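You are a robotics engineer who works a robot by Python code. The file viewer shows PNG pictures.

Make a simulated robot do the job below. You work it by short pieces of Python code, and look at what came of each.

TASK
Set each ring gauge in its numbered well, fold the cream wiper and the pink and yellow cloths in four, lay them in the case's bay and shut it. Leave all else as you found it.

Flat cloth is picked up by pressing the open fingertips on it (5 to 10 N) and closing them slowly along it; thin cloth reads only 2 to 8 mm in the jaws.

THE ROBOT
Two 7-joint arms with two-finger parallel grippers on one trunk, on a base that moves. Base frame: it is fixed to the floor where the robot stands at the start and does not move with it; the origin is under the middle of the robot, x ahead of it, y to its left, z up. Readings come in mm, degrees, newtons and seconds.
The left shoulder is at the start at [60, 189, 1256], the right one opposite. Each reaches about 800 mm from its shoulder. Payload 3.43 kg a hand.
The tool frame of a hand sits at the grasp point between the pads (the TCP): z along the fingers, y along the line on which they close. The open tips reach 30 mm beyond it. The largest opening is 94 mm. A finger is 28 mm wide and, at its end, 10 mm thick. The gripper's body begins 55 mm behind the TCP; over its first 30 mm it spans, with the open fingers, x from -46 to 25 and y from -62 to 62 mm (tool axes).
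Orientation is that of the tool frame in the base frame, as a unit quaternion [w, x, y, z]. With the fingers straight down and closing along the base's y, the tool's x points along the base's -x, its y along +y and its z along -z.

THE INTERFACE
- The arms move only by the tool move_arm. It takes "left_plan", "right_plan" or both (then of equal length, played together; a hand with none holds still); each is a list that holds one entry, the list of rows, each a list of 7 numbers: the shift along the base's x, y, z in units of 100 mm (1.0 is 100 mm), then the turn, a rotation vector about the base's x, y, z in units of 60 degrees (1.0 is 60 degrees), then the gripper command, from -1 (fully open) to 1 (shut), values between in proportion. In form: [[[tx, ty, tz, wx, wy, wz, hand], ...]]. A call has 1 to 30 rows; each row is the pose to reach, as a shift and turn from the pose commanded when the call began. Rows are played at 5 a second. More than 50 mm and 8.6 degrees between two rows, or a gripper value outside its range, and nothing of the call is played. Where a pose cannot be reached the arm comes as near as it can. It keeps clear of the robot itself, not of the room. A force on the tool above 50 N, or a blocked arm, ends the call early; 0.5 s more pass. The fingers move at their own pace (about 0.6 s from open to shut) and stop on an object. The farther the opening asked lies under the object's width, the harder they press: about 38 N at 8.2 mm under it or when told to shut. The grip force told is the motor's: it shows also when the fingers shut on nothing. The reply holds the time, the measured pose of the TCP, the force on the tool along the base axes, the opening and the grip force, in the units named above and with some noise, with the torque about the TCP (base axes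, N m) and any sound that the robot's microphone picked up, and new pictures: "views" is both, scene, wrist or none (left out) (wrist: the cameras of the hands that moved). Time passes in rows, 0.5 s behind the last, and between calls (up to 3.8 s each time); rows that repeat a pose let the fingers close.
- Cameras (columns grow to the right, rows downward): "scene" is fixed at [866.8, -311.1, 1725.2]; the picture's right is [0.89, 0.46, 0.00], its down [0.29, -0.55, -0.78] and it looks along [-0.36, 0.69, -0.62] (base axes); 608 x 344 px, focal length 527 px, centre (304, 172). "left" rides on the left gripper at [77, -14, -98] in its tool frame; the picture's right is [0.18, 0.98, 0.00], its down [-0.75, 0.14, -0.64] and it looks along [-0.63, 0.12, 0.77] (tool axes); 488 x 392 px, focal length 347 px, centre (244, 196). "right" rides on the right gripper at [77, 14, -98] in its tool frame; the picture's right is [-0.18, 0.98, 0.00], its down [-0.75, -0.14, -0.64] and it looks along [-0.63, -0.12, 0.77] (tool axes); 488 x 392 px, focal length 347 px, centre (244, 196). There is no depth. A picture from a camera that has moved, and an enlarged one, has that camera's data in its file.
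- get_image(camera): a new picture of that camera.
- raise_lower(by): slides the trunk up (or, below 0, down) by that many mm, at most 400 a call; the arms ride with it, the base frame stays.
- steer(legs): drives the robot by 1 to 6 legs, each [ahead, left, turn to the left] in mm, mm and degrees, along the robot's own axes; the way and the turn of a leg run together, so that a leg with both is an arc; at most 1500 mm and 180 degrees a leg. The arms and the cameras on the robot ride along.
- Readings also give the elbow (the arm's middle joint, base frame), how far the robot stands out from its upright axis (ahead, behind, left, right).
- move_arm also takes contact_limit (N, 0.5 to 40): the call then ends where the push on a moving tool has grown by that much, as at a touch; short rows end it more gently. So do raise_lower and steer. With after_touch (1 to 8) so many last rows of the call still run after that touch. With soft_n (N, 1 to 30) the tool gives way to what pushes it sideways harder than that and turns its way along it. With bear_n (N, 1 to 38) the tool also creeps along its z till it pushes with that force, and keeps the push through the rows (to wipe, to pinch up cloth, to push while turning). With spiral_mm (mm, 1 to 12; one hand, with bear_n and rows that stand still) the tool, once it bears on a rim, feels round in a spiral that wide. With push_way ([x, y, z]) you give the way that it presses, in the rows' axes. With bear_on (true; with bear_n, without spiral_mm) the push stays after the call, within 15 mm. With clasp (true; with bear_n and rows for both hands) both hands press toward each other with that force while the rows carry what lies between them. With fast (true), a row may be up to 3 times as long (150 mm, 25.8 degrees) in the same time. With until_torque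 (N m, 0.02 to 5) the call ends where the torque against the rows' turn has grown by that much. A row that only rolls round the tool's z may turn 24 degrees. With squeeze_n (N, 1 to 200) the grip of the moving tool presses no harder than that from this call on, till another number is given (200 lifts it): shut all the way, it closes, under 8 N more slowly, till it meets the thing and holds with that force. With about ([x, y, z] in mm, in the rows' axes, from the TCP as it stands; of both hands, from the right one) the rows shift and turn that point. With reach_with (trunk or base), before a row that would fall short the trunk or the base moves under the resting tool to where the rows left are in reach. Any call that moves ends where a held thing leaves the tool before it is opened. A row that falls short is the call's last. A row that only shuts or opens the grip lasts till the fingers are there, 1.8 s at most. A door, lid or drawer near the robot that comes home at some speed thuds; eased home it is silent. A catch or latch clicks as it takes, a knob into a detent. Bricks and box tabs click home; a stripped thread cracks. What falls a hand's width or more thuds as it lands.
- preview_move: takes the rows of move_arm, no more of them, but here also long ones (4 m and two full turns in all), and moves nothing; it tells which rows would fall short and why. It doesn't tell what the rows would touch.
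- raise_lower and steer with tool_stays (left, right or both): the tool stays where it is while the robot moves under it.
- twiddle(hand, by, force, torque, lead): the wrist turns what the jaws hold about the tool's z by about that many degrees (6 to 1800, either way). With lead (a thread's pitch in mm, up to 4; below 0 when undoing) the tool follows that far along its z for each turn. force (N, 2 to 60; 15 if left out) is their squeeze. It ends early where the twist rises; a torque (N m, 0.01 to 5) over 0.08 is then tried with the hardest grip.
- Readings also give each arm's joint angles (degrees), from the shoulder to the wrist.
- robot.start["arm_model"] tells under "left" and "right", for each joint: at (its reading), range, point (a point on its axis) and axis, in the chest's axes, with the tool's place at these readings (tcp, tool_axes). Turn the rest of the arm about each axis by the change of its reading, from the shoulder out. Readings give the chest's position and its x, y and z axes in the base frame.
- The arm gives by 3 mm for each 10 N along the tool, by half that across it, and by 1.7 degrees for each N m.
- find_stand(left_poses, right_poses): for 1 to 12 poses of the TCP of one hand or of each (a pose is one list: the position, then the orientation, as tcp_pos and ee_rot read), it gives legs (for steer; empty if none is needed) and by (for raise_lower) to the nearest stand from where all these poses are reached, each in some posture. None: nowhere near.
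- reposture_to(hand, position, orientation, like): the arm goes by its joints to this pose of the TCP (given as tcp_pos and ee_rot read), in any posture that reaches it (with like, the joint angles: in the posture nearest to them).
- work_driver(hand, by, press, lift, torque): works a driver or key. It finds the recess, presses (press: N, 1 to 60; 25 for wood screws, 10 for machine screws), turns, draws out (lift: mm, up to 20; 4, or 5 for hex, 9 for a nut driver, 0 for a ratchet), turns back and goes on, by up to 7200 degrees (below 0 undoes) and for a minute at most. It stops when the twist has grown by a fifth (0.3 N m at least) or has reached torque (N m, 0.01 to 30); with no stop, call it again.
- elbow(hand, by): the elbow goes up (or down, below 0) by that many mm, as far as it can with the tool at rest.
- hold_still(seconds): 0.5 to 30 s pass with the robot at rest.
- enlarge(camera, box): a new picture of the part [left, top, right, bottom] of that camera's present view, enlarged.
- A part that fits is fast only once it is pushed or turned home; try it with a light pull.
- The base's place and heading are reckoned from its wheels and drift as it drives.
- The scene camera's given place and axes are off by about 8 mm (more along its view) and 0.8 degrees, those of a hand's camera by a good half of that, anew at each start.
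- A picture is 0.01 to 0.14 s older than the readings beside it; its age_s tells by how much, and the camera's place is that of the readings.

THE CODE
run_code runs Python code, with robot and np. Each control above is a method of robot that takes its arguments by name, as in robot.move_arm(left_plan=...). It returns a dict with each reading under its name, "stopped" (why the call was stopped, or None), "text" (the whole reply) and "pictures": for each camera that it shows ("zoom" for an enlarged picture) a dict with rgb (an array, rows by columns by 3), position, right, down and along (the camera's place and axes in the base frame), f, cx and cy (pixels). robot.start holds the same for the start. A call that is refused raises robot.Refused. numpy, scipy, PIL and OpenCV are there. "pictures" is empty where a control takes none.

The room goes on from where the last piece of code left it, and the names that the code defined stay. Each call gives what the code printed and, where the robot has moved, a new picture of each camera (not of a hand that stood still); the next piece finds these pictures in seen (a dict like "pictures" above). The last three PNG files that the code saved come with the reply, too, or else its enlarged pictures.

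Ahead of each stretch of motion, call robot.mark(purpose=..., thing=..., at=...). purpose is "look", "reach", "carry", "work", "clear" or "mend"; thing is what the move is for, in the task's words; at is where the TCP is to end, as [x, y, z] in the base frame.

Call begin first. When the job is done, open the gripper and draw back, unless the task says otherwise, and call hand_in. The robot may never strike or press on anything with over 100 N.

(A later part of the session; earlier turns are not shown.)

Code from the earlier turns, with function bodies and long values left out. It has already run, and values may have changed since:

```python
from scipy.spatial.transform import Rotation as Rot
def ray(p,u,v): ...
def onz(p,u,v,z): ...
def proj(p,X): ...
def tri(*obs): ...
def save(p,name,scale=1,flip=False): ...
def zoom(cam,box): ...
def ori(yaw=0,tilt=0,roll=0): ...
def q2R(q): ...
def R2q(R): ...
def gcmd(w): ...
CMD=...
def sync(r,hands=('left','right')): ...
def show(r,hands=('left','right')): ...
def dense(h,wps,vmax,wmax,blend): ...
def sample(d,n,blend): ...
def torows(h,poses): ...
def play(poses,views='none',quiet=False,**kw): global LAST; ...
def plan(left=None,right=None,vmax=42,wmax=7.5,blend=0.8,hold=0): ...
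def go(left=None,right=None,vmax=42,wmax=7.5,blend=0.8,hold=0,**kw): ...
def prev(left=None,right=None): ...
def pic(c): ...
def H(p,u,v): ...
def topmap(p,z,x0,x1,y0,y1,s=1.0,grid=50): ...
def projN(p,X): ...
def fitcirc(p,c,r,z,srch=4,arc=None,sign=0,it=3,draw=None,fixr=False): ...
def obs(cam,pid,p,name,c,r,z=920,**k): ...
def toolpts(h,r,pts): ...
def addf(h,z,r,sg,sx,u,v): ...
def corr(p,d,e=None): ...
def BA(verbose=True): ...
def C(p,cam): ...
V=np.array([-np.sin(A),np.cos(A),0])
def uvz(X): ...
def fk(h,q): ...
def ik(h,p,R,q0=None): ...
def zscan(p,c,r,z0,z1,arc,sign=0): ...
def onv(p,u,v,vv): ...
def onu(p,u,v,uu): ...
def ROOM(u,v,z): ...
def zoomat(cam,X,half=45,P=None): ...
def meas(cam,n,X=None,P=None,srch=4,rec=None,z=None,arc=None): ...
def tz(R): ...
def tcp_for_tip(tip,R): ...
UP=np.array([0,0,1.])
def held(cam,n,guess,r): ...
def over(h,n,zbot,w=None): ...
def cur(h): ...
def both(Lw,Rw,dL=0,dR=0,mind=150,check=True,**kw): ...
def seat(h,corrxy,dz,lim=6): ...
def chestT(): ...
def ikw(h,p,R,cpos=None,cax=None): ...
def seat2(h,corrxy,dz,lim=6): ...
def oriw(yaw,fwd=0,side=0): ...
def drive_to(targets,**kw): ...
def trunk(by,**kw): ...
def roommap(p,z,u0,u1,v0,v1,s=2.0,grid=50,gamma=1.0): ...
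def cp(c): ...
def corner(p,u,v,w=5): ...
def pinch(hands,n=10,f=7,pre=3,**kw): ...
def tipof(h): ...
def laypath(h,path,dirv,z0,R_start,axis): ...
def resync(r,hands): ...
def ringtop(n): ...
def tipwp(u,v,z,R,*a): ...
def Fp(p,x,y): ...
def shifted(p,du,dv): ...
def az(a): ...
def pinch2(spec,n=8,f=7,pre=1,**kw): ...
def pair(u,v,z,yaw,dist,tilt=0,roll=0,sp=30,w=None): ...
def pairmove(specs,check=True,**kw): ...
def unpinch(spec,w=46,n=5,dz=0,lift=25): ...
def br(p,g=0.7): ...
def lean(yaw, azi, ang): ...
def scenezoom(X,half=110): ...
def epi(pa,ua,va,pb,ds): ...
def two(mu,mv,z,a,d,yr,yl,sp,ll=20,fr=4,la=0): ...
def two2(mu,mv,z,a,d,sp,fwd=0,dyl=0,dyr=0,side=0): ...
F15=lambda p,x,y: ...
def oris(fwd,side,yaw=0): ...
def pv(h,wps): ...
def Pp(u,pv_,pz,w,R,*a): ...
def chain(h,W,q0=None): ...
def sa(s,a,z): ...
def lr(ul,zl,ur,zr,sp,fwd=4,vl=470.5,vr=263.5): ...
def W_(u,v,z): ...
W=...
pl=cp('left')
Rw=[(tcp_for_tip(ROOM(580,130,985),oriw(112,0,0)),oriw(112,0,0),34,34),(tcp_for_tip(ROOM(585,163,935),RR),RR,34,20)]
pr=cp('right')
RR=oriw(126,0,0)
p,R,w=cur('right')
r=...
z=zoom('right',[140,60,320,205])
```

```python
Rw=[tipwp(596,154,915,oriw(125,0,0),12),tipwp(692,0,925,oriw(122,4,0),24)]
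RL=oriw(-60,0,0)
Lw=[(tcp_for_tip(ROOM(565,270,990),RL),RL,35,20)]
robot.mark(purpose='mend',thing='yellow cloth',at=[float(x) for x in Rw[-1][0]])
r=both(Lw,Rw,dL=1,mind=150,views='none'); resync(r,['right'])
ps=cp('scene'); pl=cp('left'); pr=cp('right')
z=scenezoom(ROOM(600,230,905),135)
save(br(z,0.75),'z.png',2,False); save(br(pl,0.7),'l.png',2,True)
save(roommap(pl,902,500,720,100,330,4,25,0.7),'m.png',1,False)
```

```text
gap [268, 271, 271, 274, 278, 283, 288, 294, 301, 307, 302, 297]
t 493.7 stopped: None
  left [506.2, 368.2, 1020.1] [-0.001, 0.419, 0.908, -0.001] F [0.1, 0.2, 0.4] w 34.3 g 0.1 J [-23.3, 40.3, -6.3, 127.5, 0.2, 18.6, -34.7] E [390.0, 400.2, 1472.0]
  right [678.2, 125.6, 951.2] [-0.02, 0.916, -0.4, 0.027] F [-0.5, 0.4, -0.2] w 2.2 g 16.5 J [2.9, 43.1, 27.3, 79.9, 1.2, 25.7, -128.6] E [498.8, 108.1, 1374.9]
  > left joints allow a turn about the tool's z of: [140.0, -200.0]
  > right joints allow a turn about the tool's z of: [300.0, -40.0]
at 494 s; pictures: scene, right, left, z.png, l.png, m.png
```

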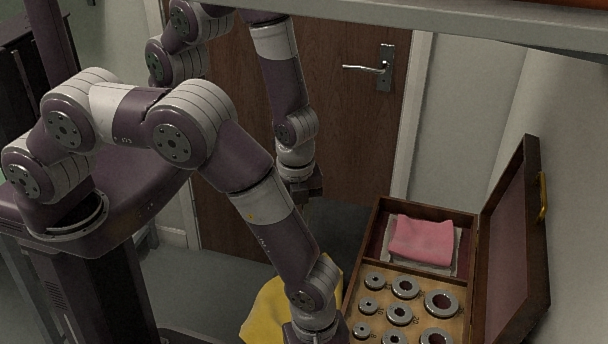

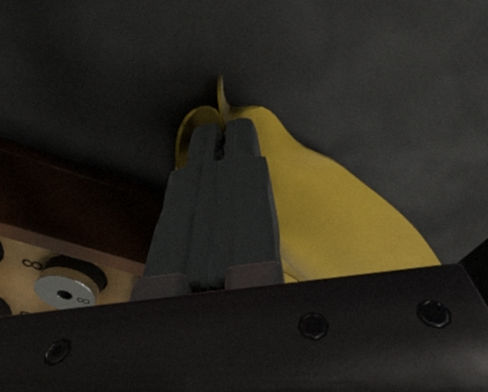

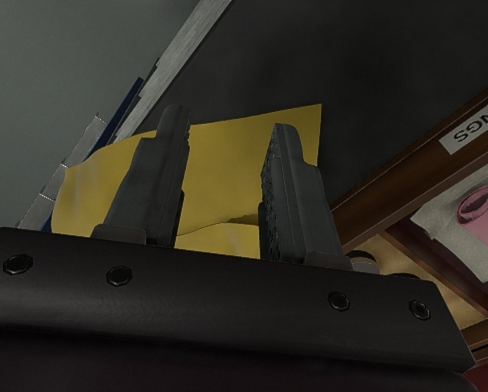

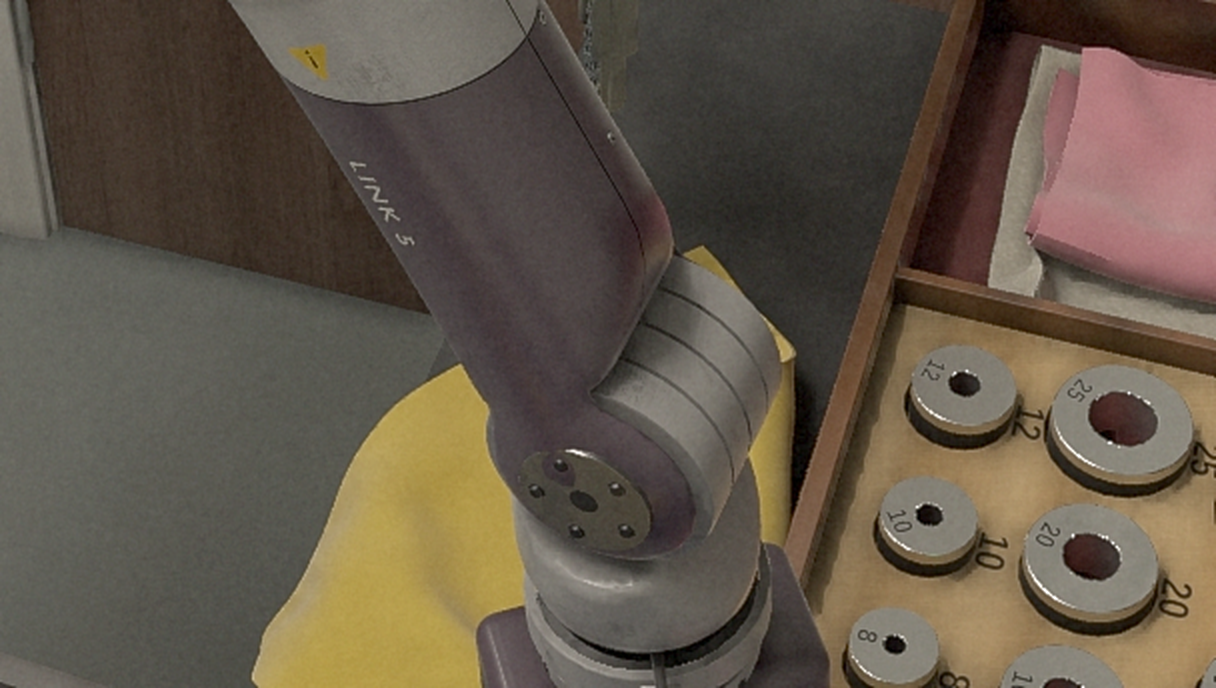

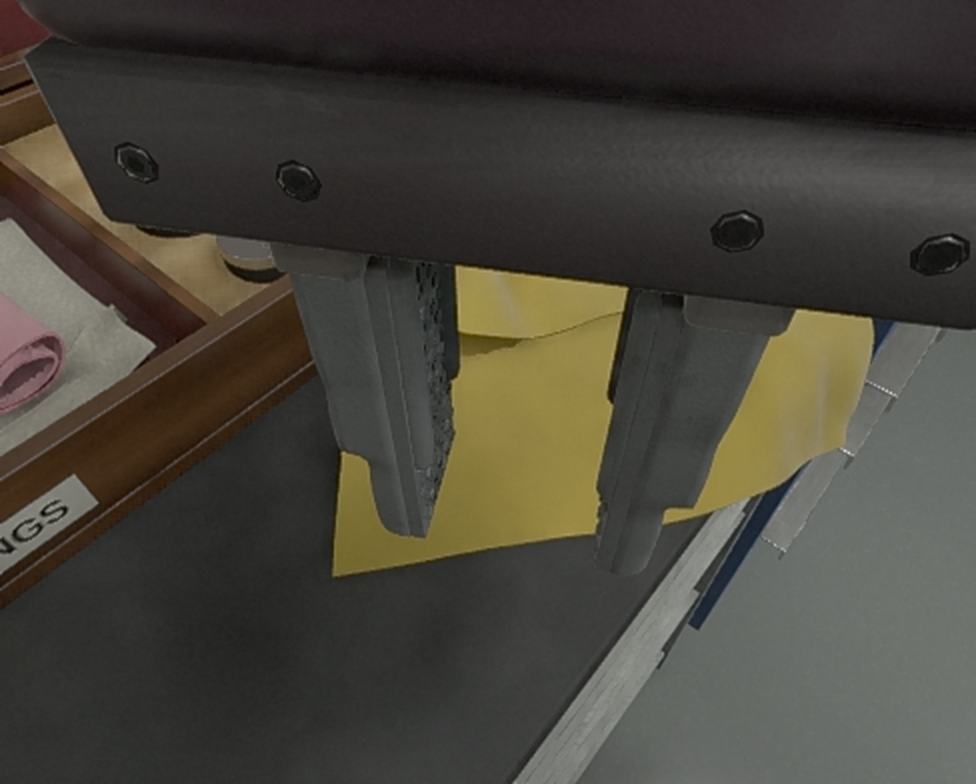

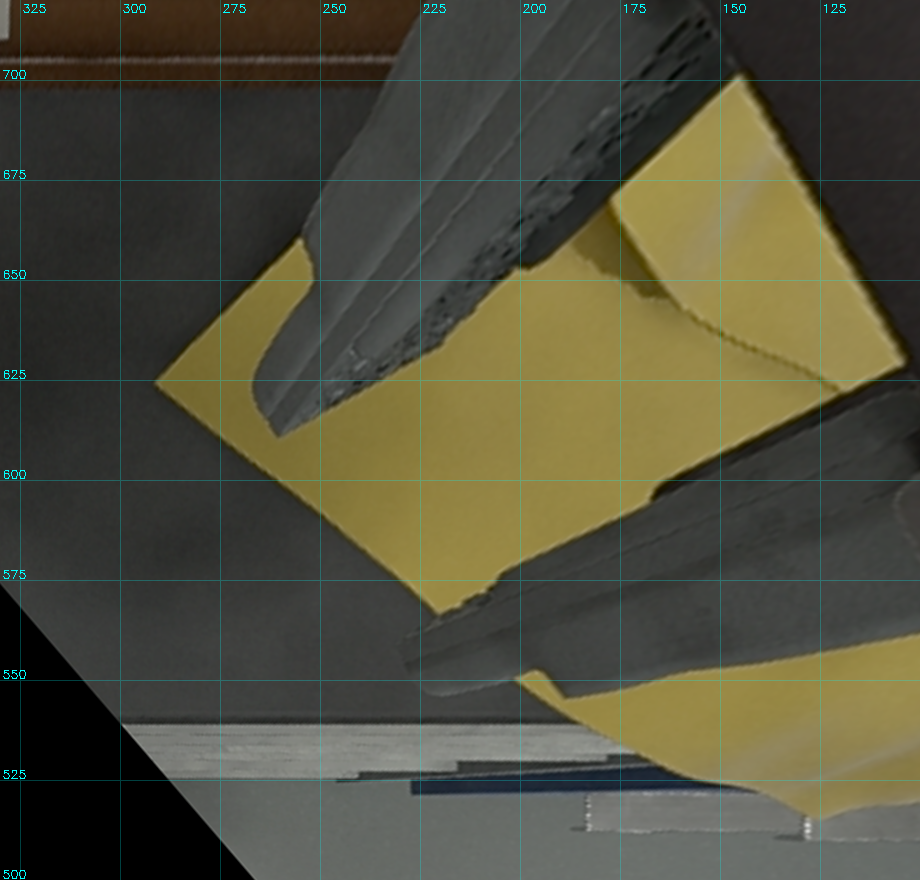

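```python
RL=oriw(-50,0,0)
Lw=[(tcp_for_tip(ROOM(563,200,945),RL),RL,6,32),(tcp_for_tip(ROOM(563,181,908),RL),RL,6,16)]
prev(Lw,None)
robot.mark(purpose='mend',thing='yellow cloth',at=[float(x) for x in ROOM(658,217,934)])
r=go(left=Lw,squeeze_n=200)
p,R,w=cur('left')
c=ROOM(692,0,p[2]); rows=[(p,R,w)]*3
for i in range(9):
    a=-27*(i+1)/9; Q=Rot.from_euler('z',a,degrees=True); rows.append((c+Q.apply(p-c)*(1-0.02*(i+1)/9),Q*R,w))
print(uvz(rows[-1][0]))
r=play({'left':rows},bear_n=5)
p,R,w=cur('left')
RL=oriw(-75,0,0)
r=go(left=[(p+UP*20,R,w,14),(tcp_for_tip(ROOM(600,205,945),RL),RL,35,24)]); resync(r,['left'])
ps=cp('scene'); pl=cp('left'); pr=cp('right')
save(br(pl,0.7),'l.png',2,True)
save(roommap(pl,902,500,720,100,300,4,25,0.7),'m.png',1,False)
```

```text
every row is in reach
t 495.5 stopped: None
  left [520.4, 280.4, 937.6] [-0.001, 0.338, 0.941, 0.001] F [0.1, 0.2, 0.5] w 6.8 g 0.1 J [-35.5, 56.4, -3.9, 112.2, -0.7, 15.3, -11.5] E [424.9, 329.0, 1394.9]
  > left joints allow a turn about the tool's z of: [160.0, -180.0]
[659.89 215.44 938.  ]
t 498.3 stopped: None
  left [609.3, 331.8, 933.8] [-0.002, 0.548, 0.836, -0.001] F [-1.2, -0.3, 5.4] w 5.7 g 0.0 J [-24.4, 64.2, -7.2, 96.0, -0.1, 27.2, -50.2] E [460.0, 375.1, 1365.1]
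  > left joints allow a turn about the tool's z of: [120.0, -220.0]
t 499.9 stopped: None
  left [552.7, 311.5, 973.2] [0.001, 0.534, 0.845, 0.002] F [0.1, 0.1, 0.4] w 34.8 g 0.0 J [-29.5, 52.0, -4.3, 110.2, -0.7, 21.8, -42.6] E [425.1, 360.1, 1417.0]
  > left joints allow a turn about the tool's z of: [130.0, -210.0]
at 500 s; pictures: scene, left, l.png, m.png
```

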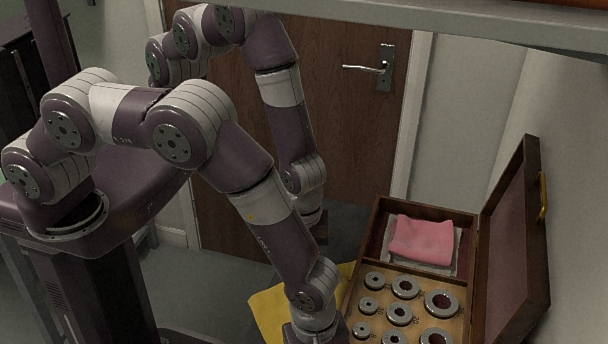

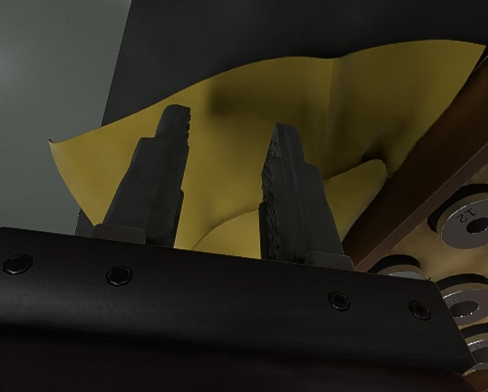

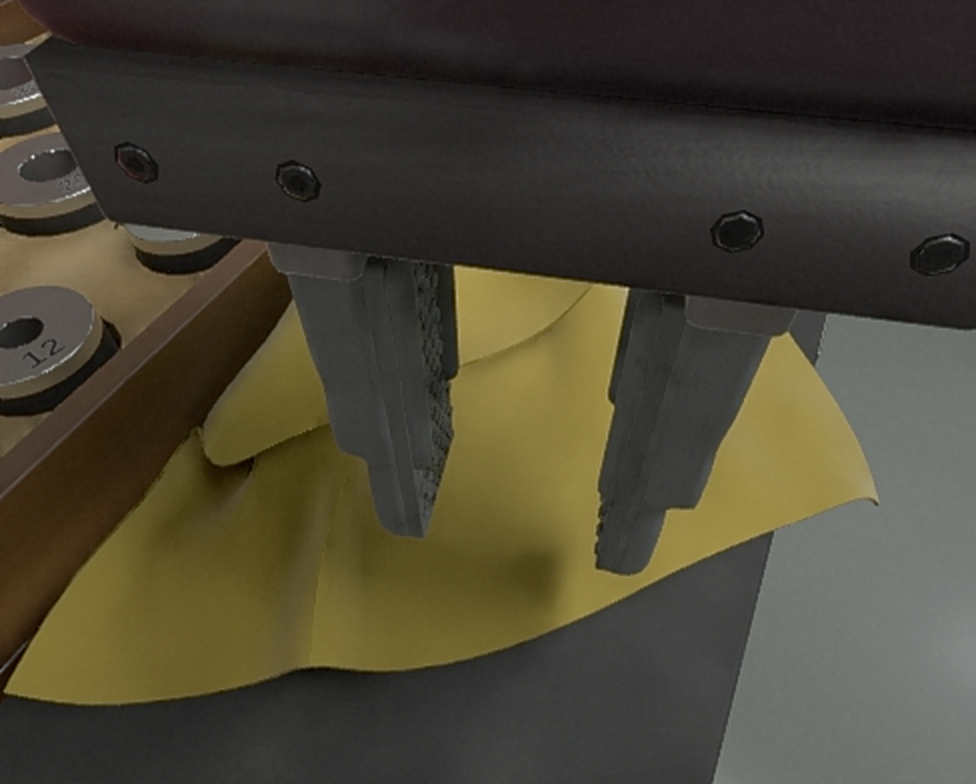

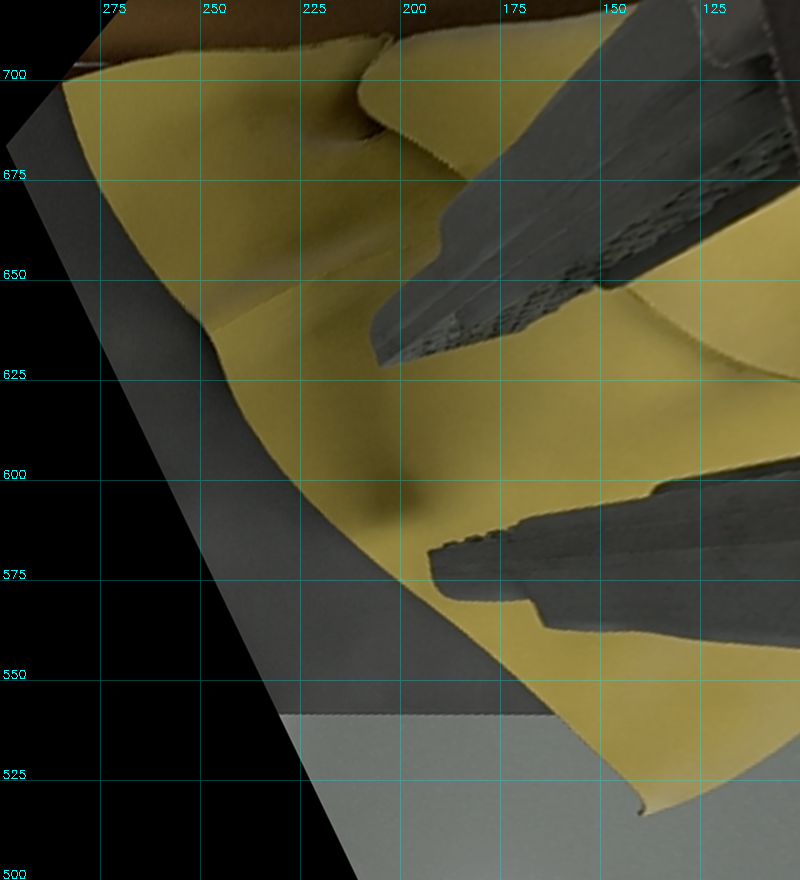

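```python
Rw=[tipwp(738,-30,925,oriw(128,6,0),14)]
RL=oriw(-48,0,0)
Lw=[(tcp_for_tip(ROOM(583,140,945),RL),RL,35,16)]
robot.mark(purpose='mend',thing='yellow cloth',at=[float(x) for x in Rw[-1][0]])
r=both(Lw,Rw,dL=1,mind=150,views='none')
ps=cp('scene'); pl=cp('left'); pr=cp('right')
save(br(pl,0.7),'l.png',2,True)
save(roommap(pl,902,500,680,40,220,5,10,0.7),'m.png',1,False)
```

```text
gap [227, 233, 233, 234, 235, 230, 227]
t 501.9 stopped: None
  left [547.6, 243.1, 974.8] [0.0, 0.321, 0.947, 0.002] F [-0.1, -0.1, 0.3] w 34.8 g 0.0 J [-38.4, 54.6, -5.2, 103.8, -0.6, 26.6, -6.7] E [413.0, 320.0, 1407.0]
  right [727.9, 104.2, 954.4] [-0.029, 0.934, -0.353, 0.041] F [-0.6, 0.1, 0.1] w 2.2 g 16.4 J [6.2, 50.2, 22.5, 70.1, 2.4, 31.6, -138.7] E [514.0, 93.0, 1353.9]
  > left joints allow a turn about the tool's z of: [160.0, -180.0]
  > right joints allow a turn about the tool's z of: [310.0, -30.0]
at 502 s; pictures: scene, right, left, l.png, m.png
```

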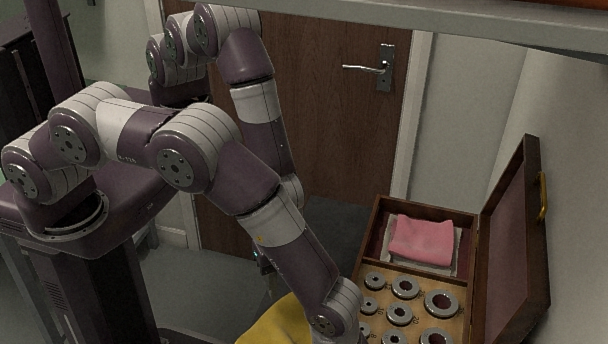

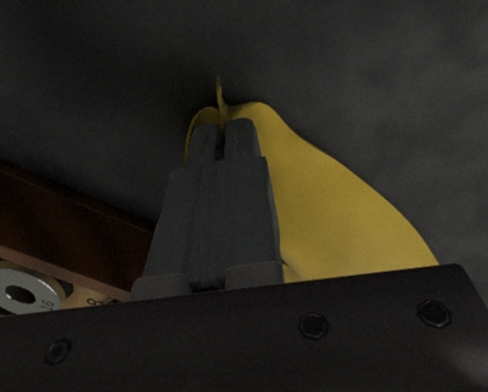

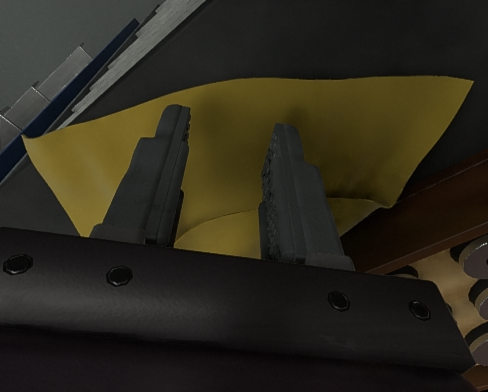

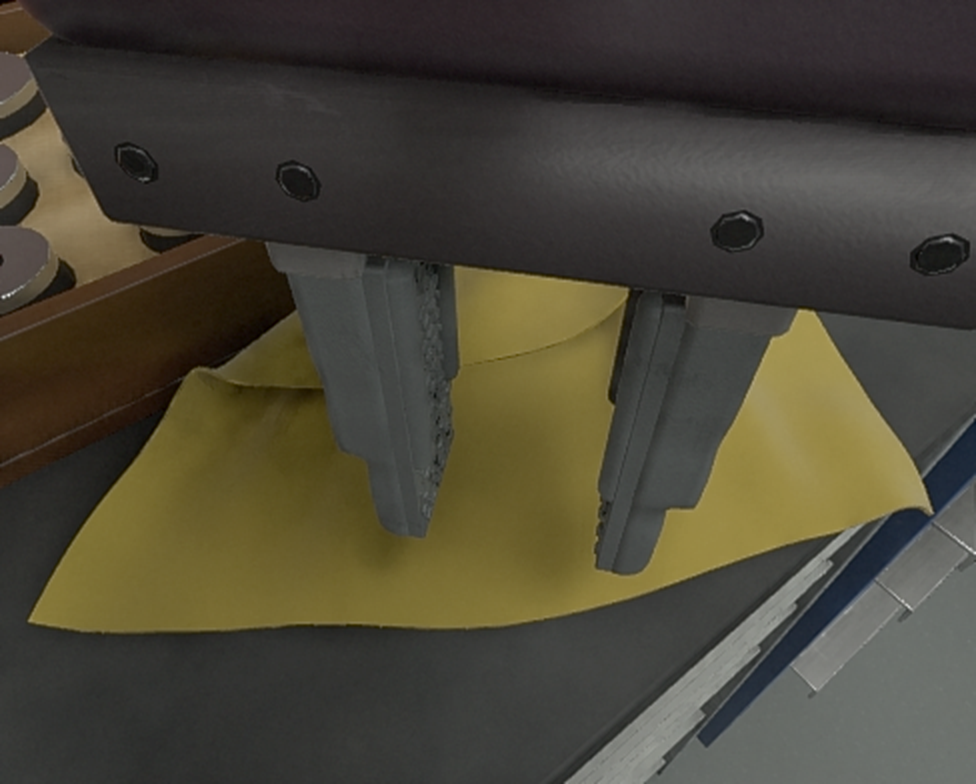

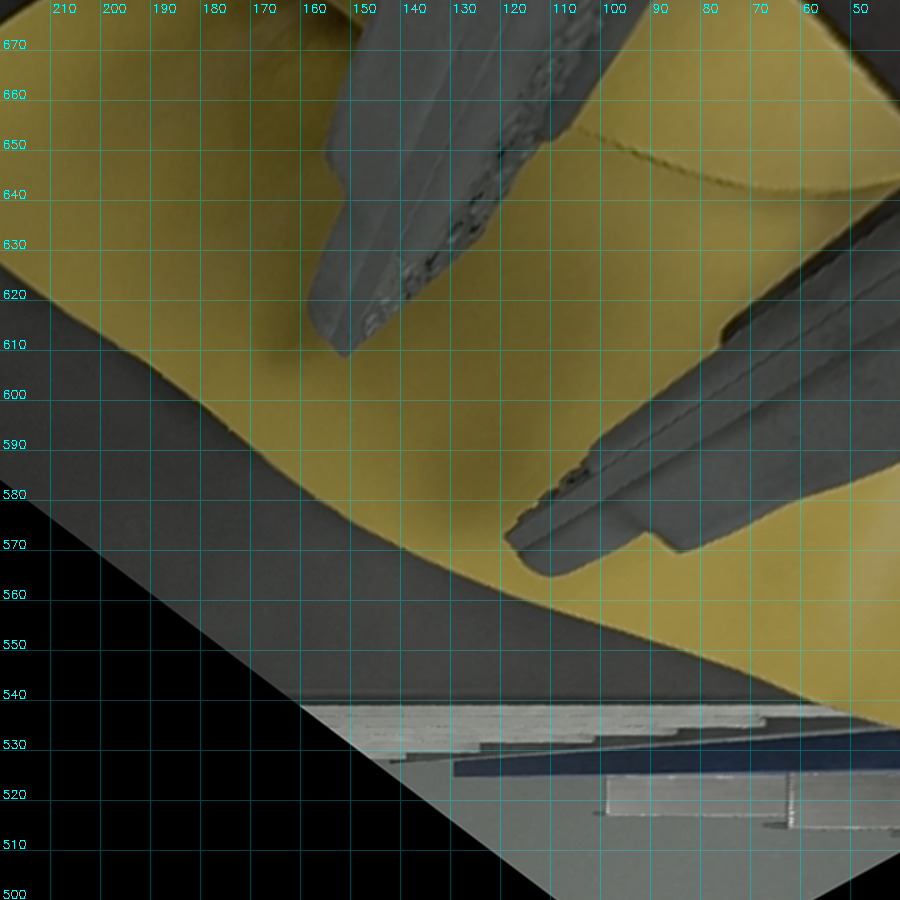

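```python
for xy in [(932,513),(885,516),(815,542),(745,561),(905,445),(860,390),(815,315)]:
    print(xy,uvz(onz(*Fp(pl,*xy),902)).round(1))
zl=C(zoom('left',[0,90,130,194]),'left'); save(br(zl,0.6),'zl.png',2,True)
RL=oriw(-18,0,0)
prev([(tcp_for_tip(ROOM(565,75,930),RL),RL,35),(tcp_for_tip(ROOM(561,58,903),RL),RL,35)],None)
```

```text
(932, 513) [527.4  31.3 902. ]
(885, 516) [534.9  42.8 902. ]
(815, 542) [541.9  65.6 902. ]
(745, 561) [549.9  85.5 902. ]
(905, 445) [545.5  15.8 902. ]
(860, 390) [567.    7.4 902. ]
(815, 315) [597.7 -10.7 902. ]
every row is in reach
at 502 s; pictures: scene, zl.png
```

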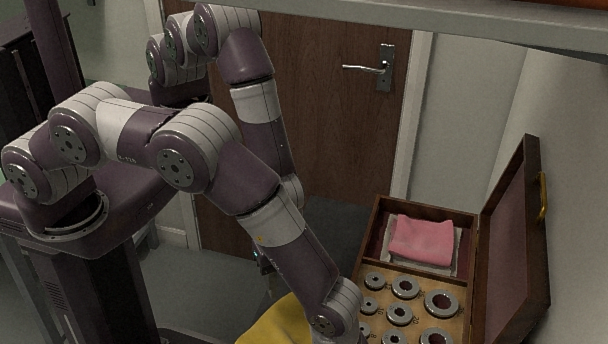

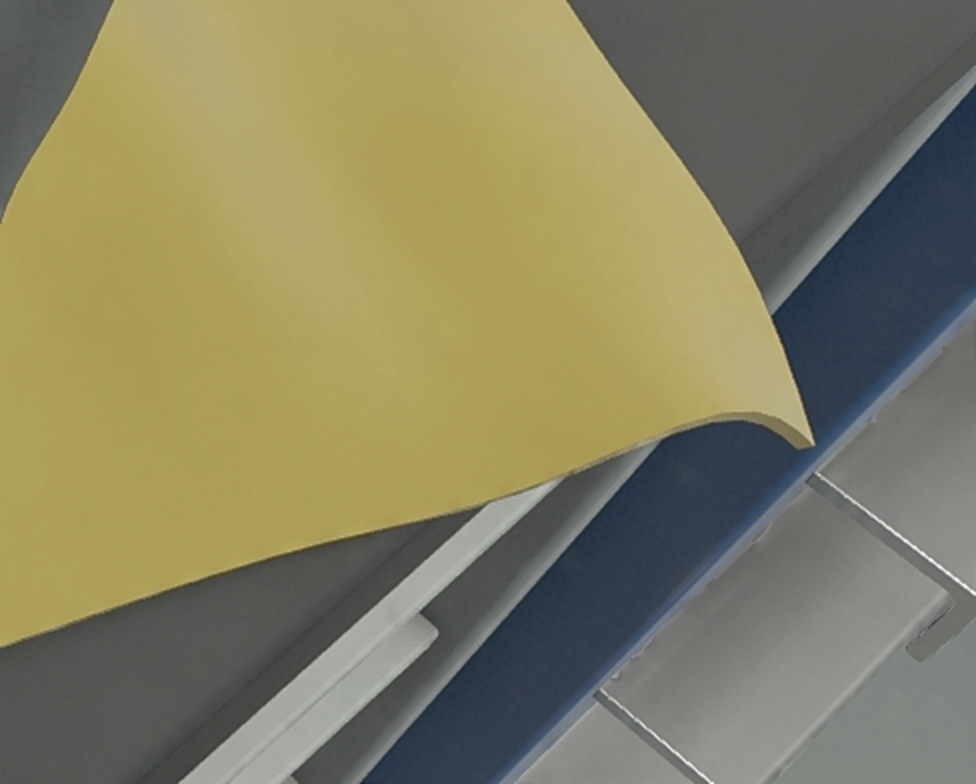

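```python
RL=oriw(-19,0,0)
Lw=[(tcp_for_tip(ROOM(564,58,935),RL),RL,35,26),(tcp_for_tip(ROOM(561,40,912),RL),RL,35,14)]
t=prev(Lw,None)['text']
if 'every row' in t:
    robot.mark(purpose='reach',thing='yellow cloth',at=[float(x) for x in ROOM(561,40,934)])
    r=go(left=Lw)
    pl=cp('left')
    save(br(pl,0.7),'l.png',2,True)
    save(roommap(pl,902,510,630,-20,100,7,10,0.7),'m.png',1,False)
```

```text
every row is in reach
t 504.0 stopped: None
  left [544.3, 140.4, 942.1] [-0.002, 0.074, 0.997, 0.002] F [0.1, 0.3, 0.4] w 34.8 g 0.1 J [-49.0, 66.9, -7.2, 85.5, -0.2, 34.9, 32.5] E [404.2, 260.0, 1351.0]
  > left joints allow a turn about the tool's z of: [200.0, -140.0]
at 504 s; pictures: scene, left, l.png, m.png
```

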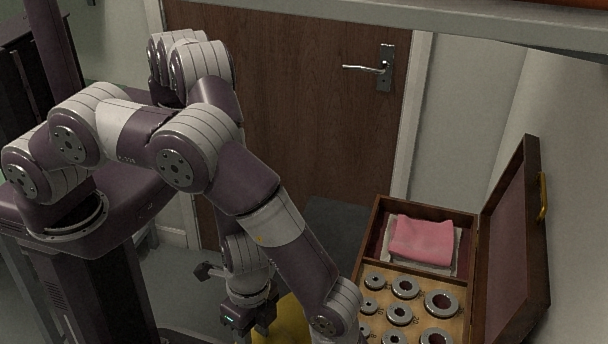

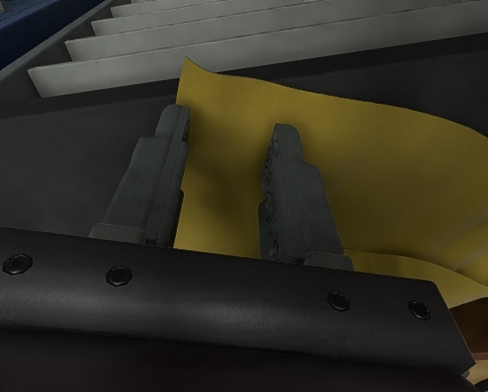

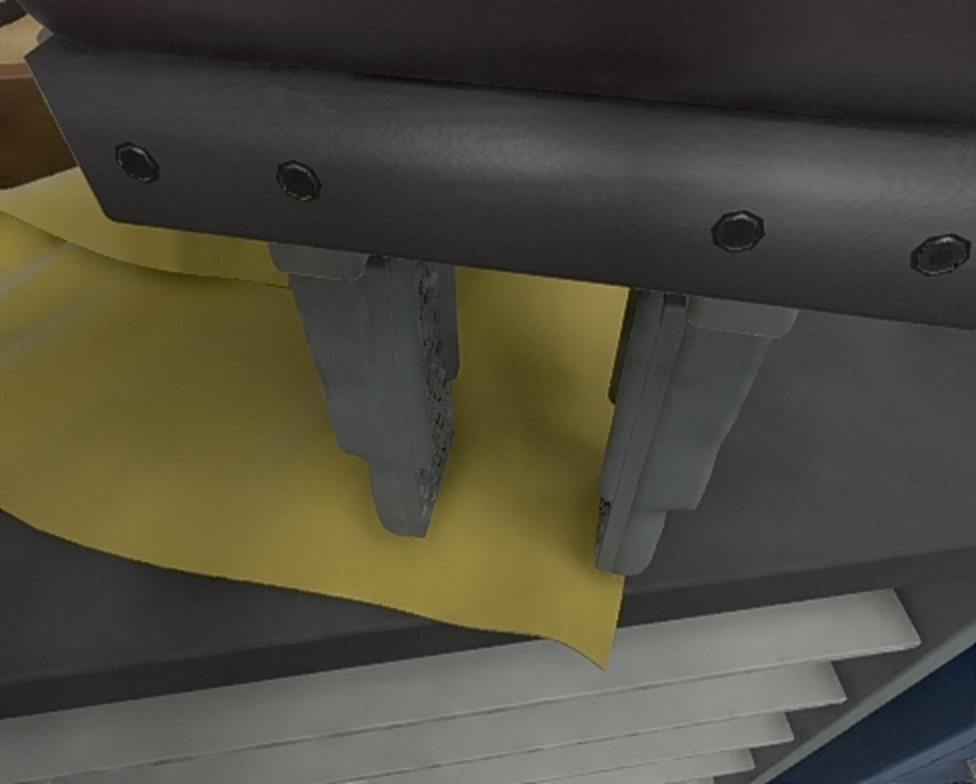

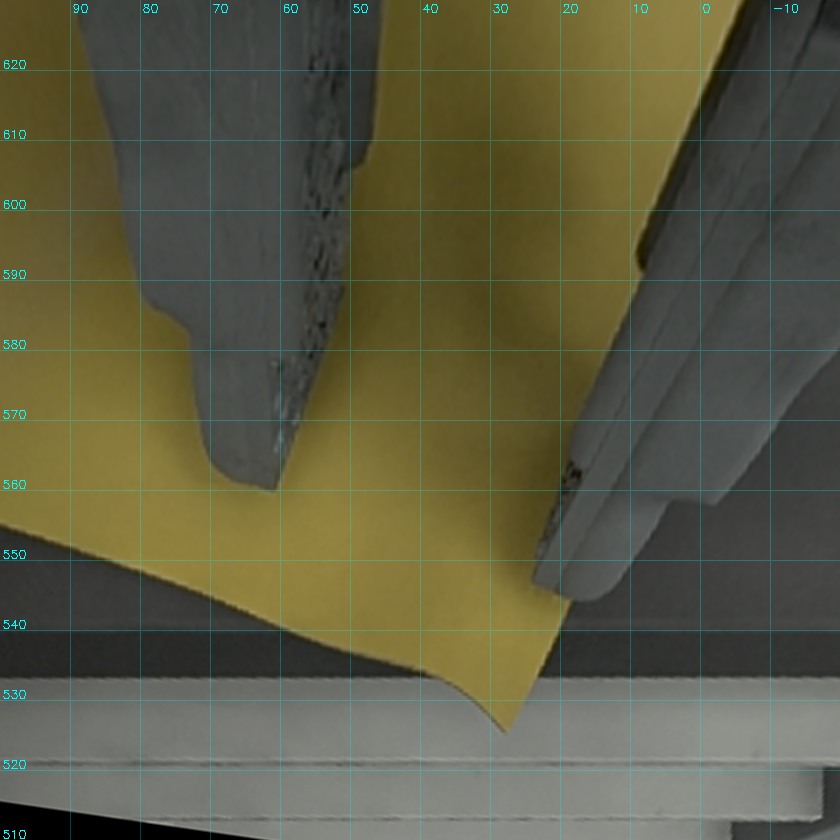

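```python
r=play({'left':[(tcp_for_tip(ROOM(562.5,42.5,906),RL),RL,35)]},quiet=True)
p,R,w=cur('left')
robot.mark(purpose='work',thing='yellow cloth',at=[float(x) for x in ROOM(562,42,934)])
r=play({'left':[(p,R,35)]*3},bear_n=8)
if r['left_ft_force'][2]>5:
    CMD['left']['w']=35
    r=pinch2({'left':az(71)*0.0},n=9,f=8,pre=0,squeeze_n=14)
z=zoom('left',[150,45,330,190])
save(br(z,0.6),'z.png',2,True)
```

```text
t 505.4 stopped: None
  left [545.7, 143.1, 934.0] [0.0, 0.074, 0.997, 0.0] F [-0.4, 0.2, 9.0] w 35.0 g 0.1 J [-48.6, 67.8, -6.8, 85.0, 0.0, 33.8, 31.9] E [407.0, 260.7, 1344.8]
  > left joints allow a turn about the tool's z of: [200.0, -140.0]
t 509.2 stopped: None
  left [545.9, 142.7, 934.1] [-0.001, 0.075, 0.997, 0.001] F [0.6, 0.3, 7.0] w 2.6 g 15.5 J [-48.7, 67.7, -6.6, 84.8, -0.1, 34.1, 32.0] E [407.0, 260.1, 1344.9]
  > left joints allow a turn about the tool's z of: [200.0, -140.0]
at 509 s; pictures: scene, left, z.png
```

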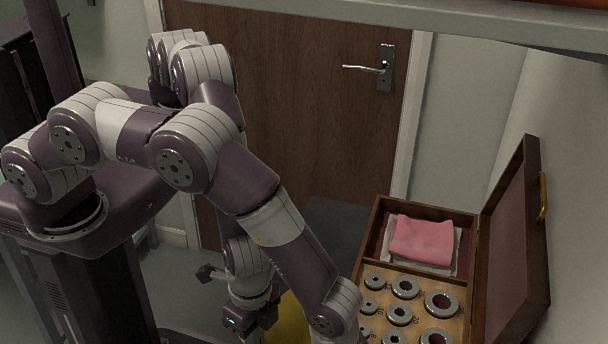

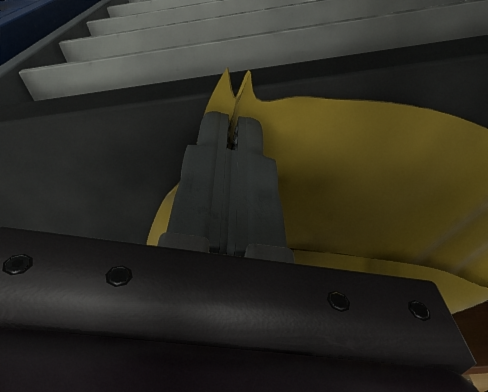

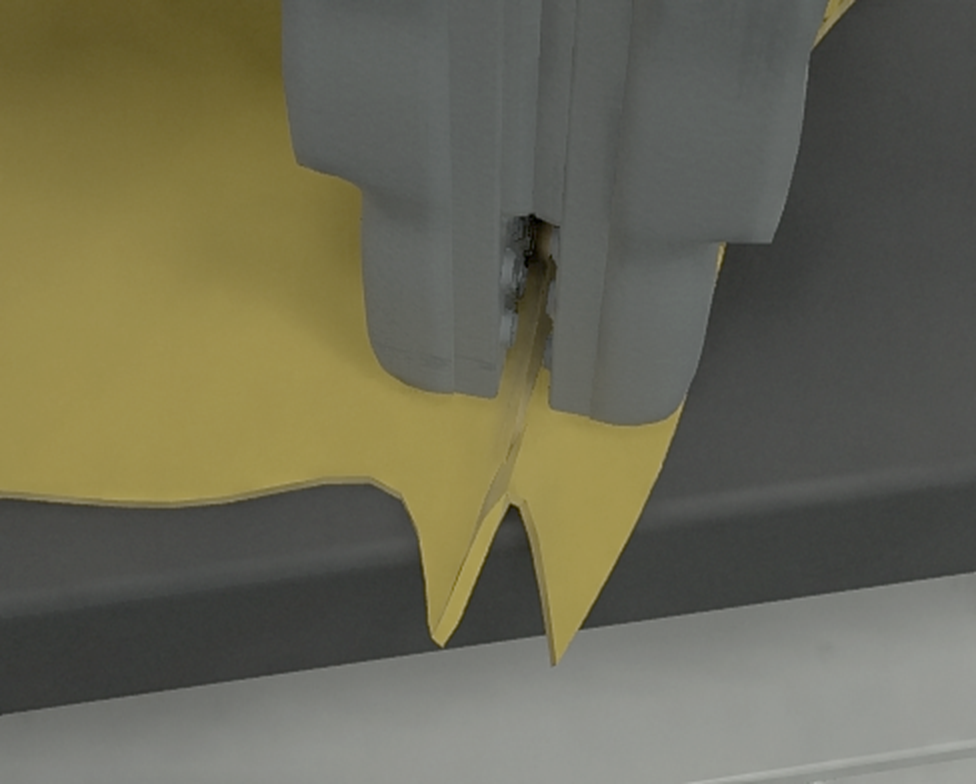

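```python
S=[two2(648,10,945,155,188,14,dyl=4,dyr=-24,fwd=3),two2(625,55,1030,130,190,26,dyr=-10,fwd=4),two2(570,170,1135,100,194,32,fwd=5),two2(525,290,1135,90,195,28,fwd=3)]
robot.mark(purpose='mend',thing='yellow cloth',at=[float(x) for x in S[-1][1][0]])
r=both([s[0] for s in S],[s[1] for s in S],mind=150,views='none'); resync(r,['left'])
p,R,w=cur('left')
r=play({'left':[(p+V*4*(i+1),R,w) for i in range(6)]},contact_limit=1.3)
print(uvz(tipof('left')),uvz(tipof('right')))
pl=cp('left'); pr=cp('right')
save(br(pr,0.7),'r.png',1.5,True); save(br(pl,0.8),'l.png',1.5,True)
z=scenezoom(ROOM(530,290,1020),165); save(br(z,0.75),'z.png',2,False)
```

```text
gap [185, 184, 176, 168, 163, 159, 149, 138, 133, 132, 134, 135, 135, 135, 137, 142, 161, 185, 194]
Traceback (most recent call last):
  File "code181", line 4, in <module>
    r=both([s[0] for s in S],[s[1] for s in S],mind=150,views='none'); resync(r,['left'])
  File "code29", line 7, in both
    if min(d)<mind: raise Exception('too near')
                    ^^^^^^^^^^^^^^^^^^^^^^^^^^^
Exception: too near
at 509 s; pictures: none, as the robot has not moved
```

```python
def sync2(S,**kw):
    P=plan(left=[s[0] for s in S],right=[s[1] for s in S])
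    d=[int(np.linalg.norm((a[0]+30*tz(a[1]))-(b[0]+30*tz(b[1])))) for a,b in zip(P['left'],P['right'])];print('gap',d)
    t=robot.preview_move(left_plan=[torows('left',P['left'][:30])],right_plan=[torows('right',P['right'][:30])])['text'];print(t)
    if 'every row is in reach' not in t or min(d)<165: raise Exception('no')
    return play(P,**kw)
robot.mark(purpose='mend',thing='yellow cloth',at=[float(x) for x in S[-1][1][0]])
r=sync2(S); resync(r,['left'])
p,R,w=cur('left')
r=play({'left':[(p+V*4*(i+1),R,w) for i in range(6)]},contact_limit=1.3)
print(uvz(tipof('left')),uvz(tipof('right')))
pl=cp('left'); pr=cp('right')
save(br(pr,0.7),'r.png',1.5,True); save(br(pl,0.8),'l.png',1.5,True)
z=scenezoom(ROOM(530,290,1020),165); save(br(z,0.75),'z.png',2,False)
```

```text
gap [189, 187, 181, 174, 172, 171, 168, 161, 158, 159, 162, 166, 171, 174, 178, 183, 188, 193, 194]
every row is in reach
Traceback (most recent call last):
  File "code182", line 9, in <module>
    r=sync2(S); resync(r,['left'])
  File "code182", line 6, in sync2
    if 'every row is in reach' not in t or min(d)<165: raise Exception('no')
                                                       ^^^^^^^^^^^^^^^^^^^^^
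Exception: no
at 509 s; pictures: scene
```

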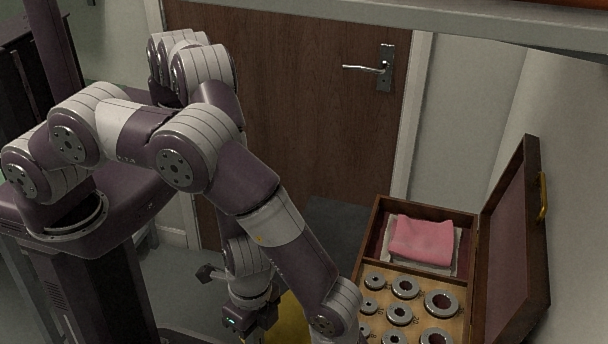

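```python
import inspect
S=cp('scene');save(S,'s0.png',2)
z=scenezoom(ROOM(640,120,930),220);save(z,'s1.png',2)
L=cp('left');R_=cp('right')
im=np.hstack([L['rgb'][::-1,::-1],R_['rgb'][::-1,::-1]]);save(im,'s2.png',1.5)
print(uvz(tipof('left')),uvz(tipof('right')),CMD['left']['w'],CMD['right']['w'])
```

```text
[562.72  40.9  904.1 ] [738. -30. 925.] 0 0.0
at 509 s; pictures: s0.png, s1.png, s2.png
```

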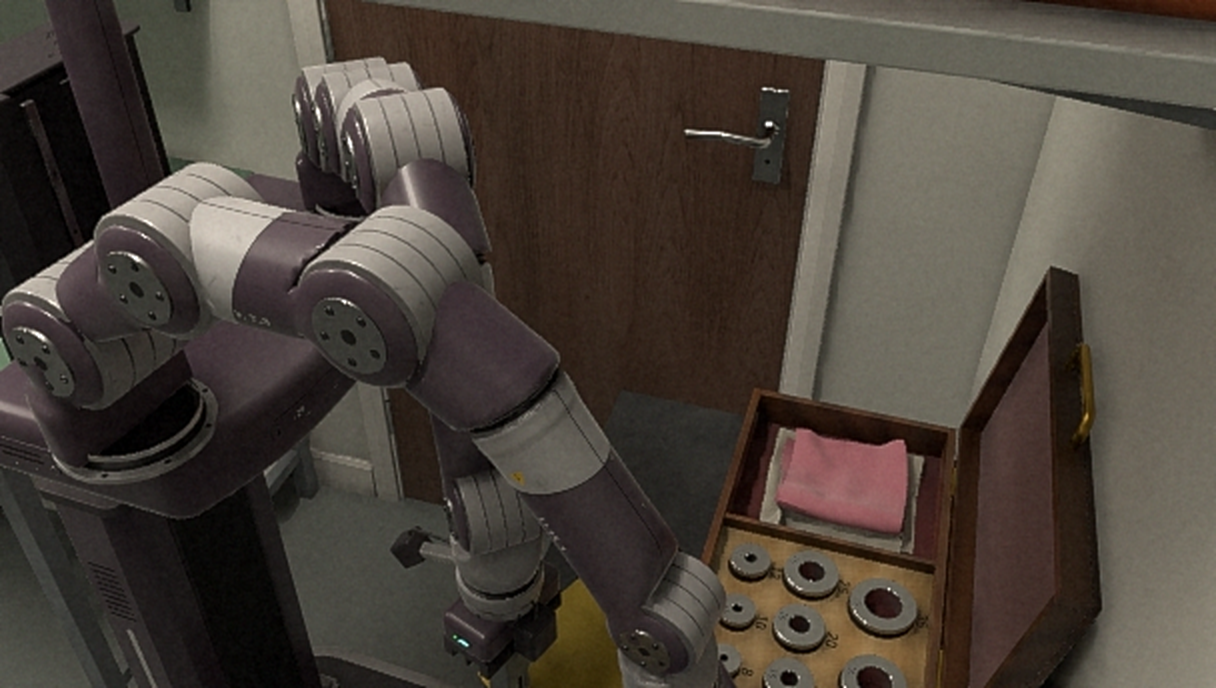

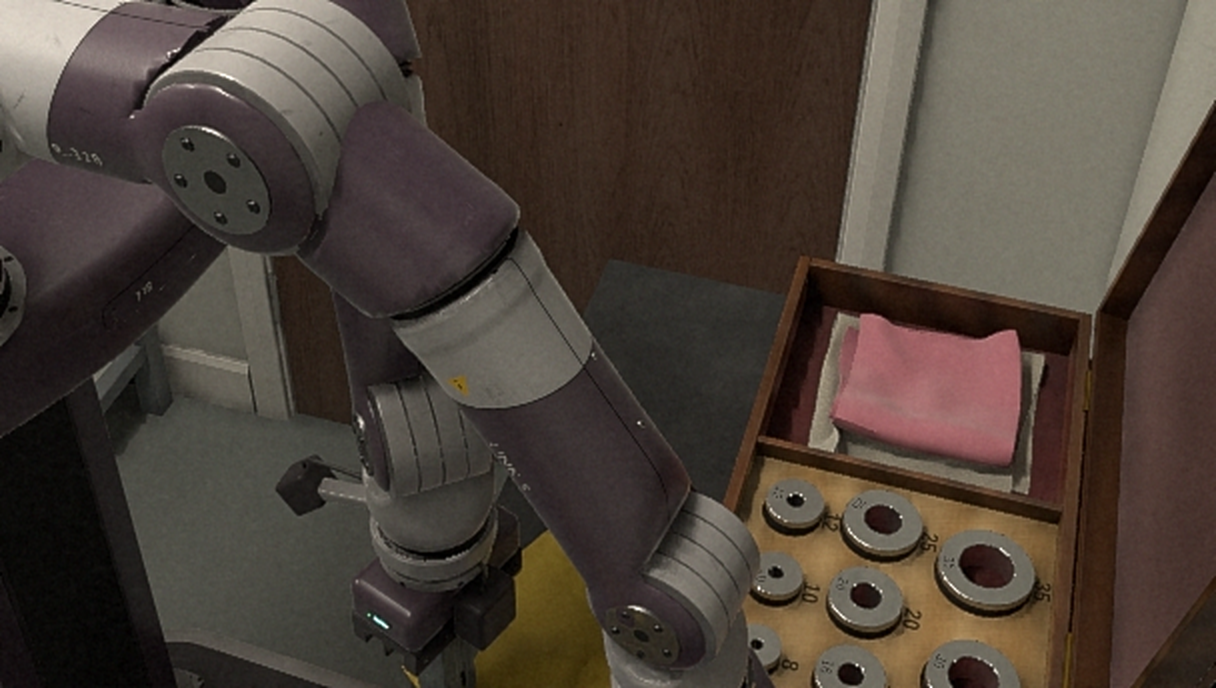

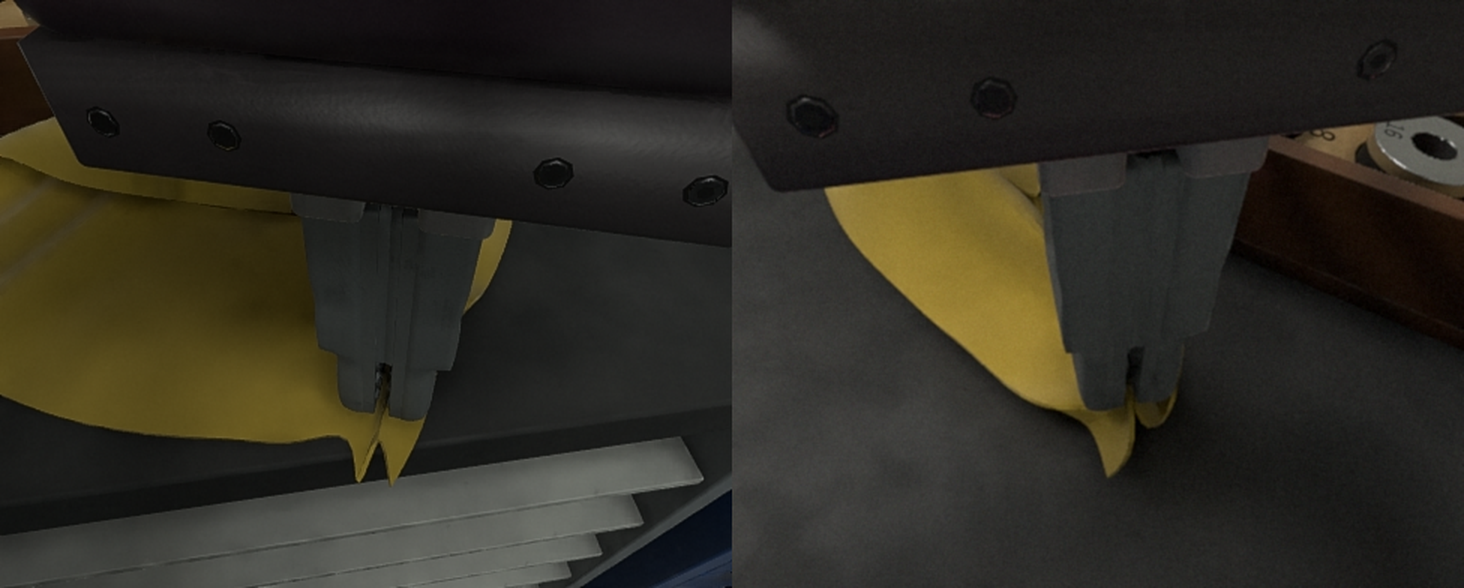

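```python
def tpose(q):
    mu,mv,z,a,d,fl,fr,dyl,dyr,dz=q
    e=az(a); m=ROOM(mu,mv,z)
    RR=oriw(a+dyr,fr,0); RL=oriw(a-180+dyl,fl,0)
    return (tcp_for_tip(m+e*d/2+UP*dz/2,RL),RL),(tcp_for_tip(m-e*d/2-UP*dz/2,RR),RR)
def tplan(Q,sp,wmax=7.0,blend=0.8):
    Q=np.array(Q,float);s=[0]
    for i in range(1,len(Q)):
        ts=np.linspace(0,1,11);P=[tpose(Q[i-1]*(1-t)+Q[i]*t) for t in ts];c=0
        for k in range(2):
            dl=sum(np.linalg.norm(P[j+1][k][0]-P[j][k][0]) for j in range(10));da=sum(np.degrees((P[j+1][k][1]*P[j][k][1].inv()).magnitude()) for j in range(10))
            c=max(c,dl/sp[i-1],da/wmax)
        s.append(s[-1]+max(c,.5))
    s=np.array(s);T=s[-1];n=int(np.ceil(T+1.5));u=np.arange(1,n+1)/n;a=min(.5,1.5/n);vv=1/(1-a)
    e=np.where(u<a,vv*u*u/(2*a),np.where(u>1-a,1-vv*(1-u)**2/(2*a),vv*(u-a/2)))
    out={'left':[],'right':[]}
    for x in np.clip(e*T,0,T):
        b=min(blend,x,T-x);xs=np.linspace(x-b,x+b,9)
        q=np.array([np.interp(xs,s,Q[:,k]).mean() for k in range(Q.shape[1])]);l,r=tpose(q)
        out['left'].append((l[0],l[1],CMD['left']['w']));out['right'].append((r[0],r[1],CMD['right']['w']))
    return out
def tcheck(P):
    d=[int(np.linalg.norm((a[0]+30*tz(a[1]))-(b[0]+30*tz(b[1])))) for a,b in zip(P['left'],P['right'])];print(len(d),'gap',d)
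    t=robot.preview_move(left_plan=[torows('left',P['left'][:30])],right_plan=[torows('right',P['right'][:30])])['text'];print(t)
    return 'every row is in reach' in t
Q=[[650.4,5.45,914.5,158,189,0,6,3,-30,-21],
   [648,10,945,155,188,3,3,4,-24,0],
   [625,55,1030,130,190,4,4,0,-10,0],
   [570,170,1135,100,194,5,5,0,0,0],
   [525,290,1135,90,195,3,3,0,0,0]]
l,r_=tpose(Q[0]);print(l[0]-CMD['left']['p'],r_[0]-CMD['right']['p'],np.degrees((l[1]*CMD['left']['R'].inv()).magnitude()),np.degrees((r_[1]*CMD['right']['R'].inv()).magnitude()))
P=tplan(Q,[14,26,32,28]);ok=tcheck(P)
print(chain('left',P['left'][::3]));print(chain('right',P['right'][::3]))
```

```text
[ 0.01  0.02 -0.1 ] [ 0.01  0.05 -0.  ] 0.19259453148589975 1.1929668116721969e-15
20 gap [189, 189, 188, 188, 188, 188, 189, 189, 190, 191, 191, 192, 193, 193, 194, 194, 194, 194, 194, 194]
every row is in reach
[([-49, 67, -6, 86, 0, 34, 32], np.float64(0.0)), ([-49, 59, -6, 93, -4, 32, 32], np.float64(0.0)), ([-45, 47, -6, 105, -5, 31, 11], np.float64(0.0)), ([-39, 35, -7, 117, -5, 32, -12], np.float64(0.0)), ([-30, 22, -8, 127, -4, 36, -37], np.float64(0.0)), ([-19, 13, -9, 134, -2, 37, -60], np.float64(0.0)), ([-6, 8, -9, 140, -1, 37, -81], np.float64(0.0))]
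[([6, 50, 22, 70, 1, 32, -138], np.float64(0.0)), ([6, 48, 21, 71, 1, 37, -139], np.float64(0.0)), ([5, 36, 22, 81, 1, 37, -132], np.float64(0.0)), ([3, 22, 23, 93, 0, 37, -120], np.float64(0.0)), ([-5, 8, 23, 105, 0, 40, -102], np.float64(0.0)), ([-17, 0, 22, 111, -2, 42, -81], np.float64(0.0)), ([-31, 0, 22, 112, -2, 44, -61], np.float64(0.0))]
at 509 s; pictures: scene
```

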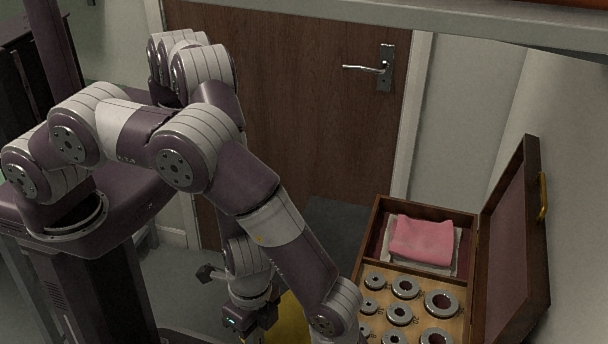

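```python
robot.mark(purpose='carry',thing='yellow cloth',at=[float(x) for x in P['left'][-1][0]])
r=play(P,views='wrist')
z=scenezoom(ROOM(525,290,1030),200);save(z,'s1.png',2)
L=cp('left');R_=cp('right')
im=np.hstack([L['rgb'][::-1,::-1],R_['rgb'][::-1,::-1]]);save(im,'s2.png',1.5)
```

```text
t 513.7 stopped: None
  left [443.2, 478.4, 1162.2] [0.018, 0.638, 0.77, 0.022] F [0.1, -0.6, 0.3] w 2.4 g 15.7 J [-3.9, 5.6, -4.5, 138.6, -0.6, 37.1, -83.1] E [230.0, 460.9, 1551.1]
  right [478.6, 284.9, 1164.9] [-0.023, 0.769, -0.639, 0.013] F [-0.4, 0.9, -0.3] w 2.2 g 16.0 J [-31.6, -1.5, 23.1, 111.3, -1.5, 44.2, -59.8] E [296.9, 139.0, 1529.0]
  > left joints allow a turn about the tool's z of: [90.0, -250.0]
  > right joints allow a turn about the tool's z of: [230.0, -110.0]
at 515 s; pictures: scene, right, left, s1.png, s2.png
```

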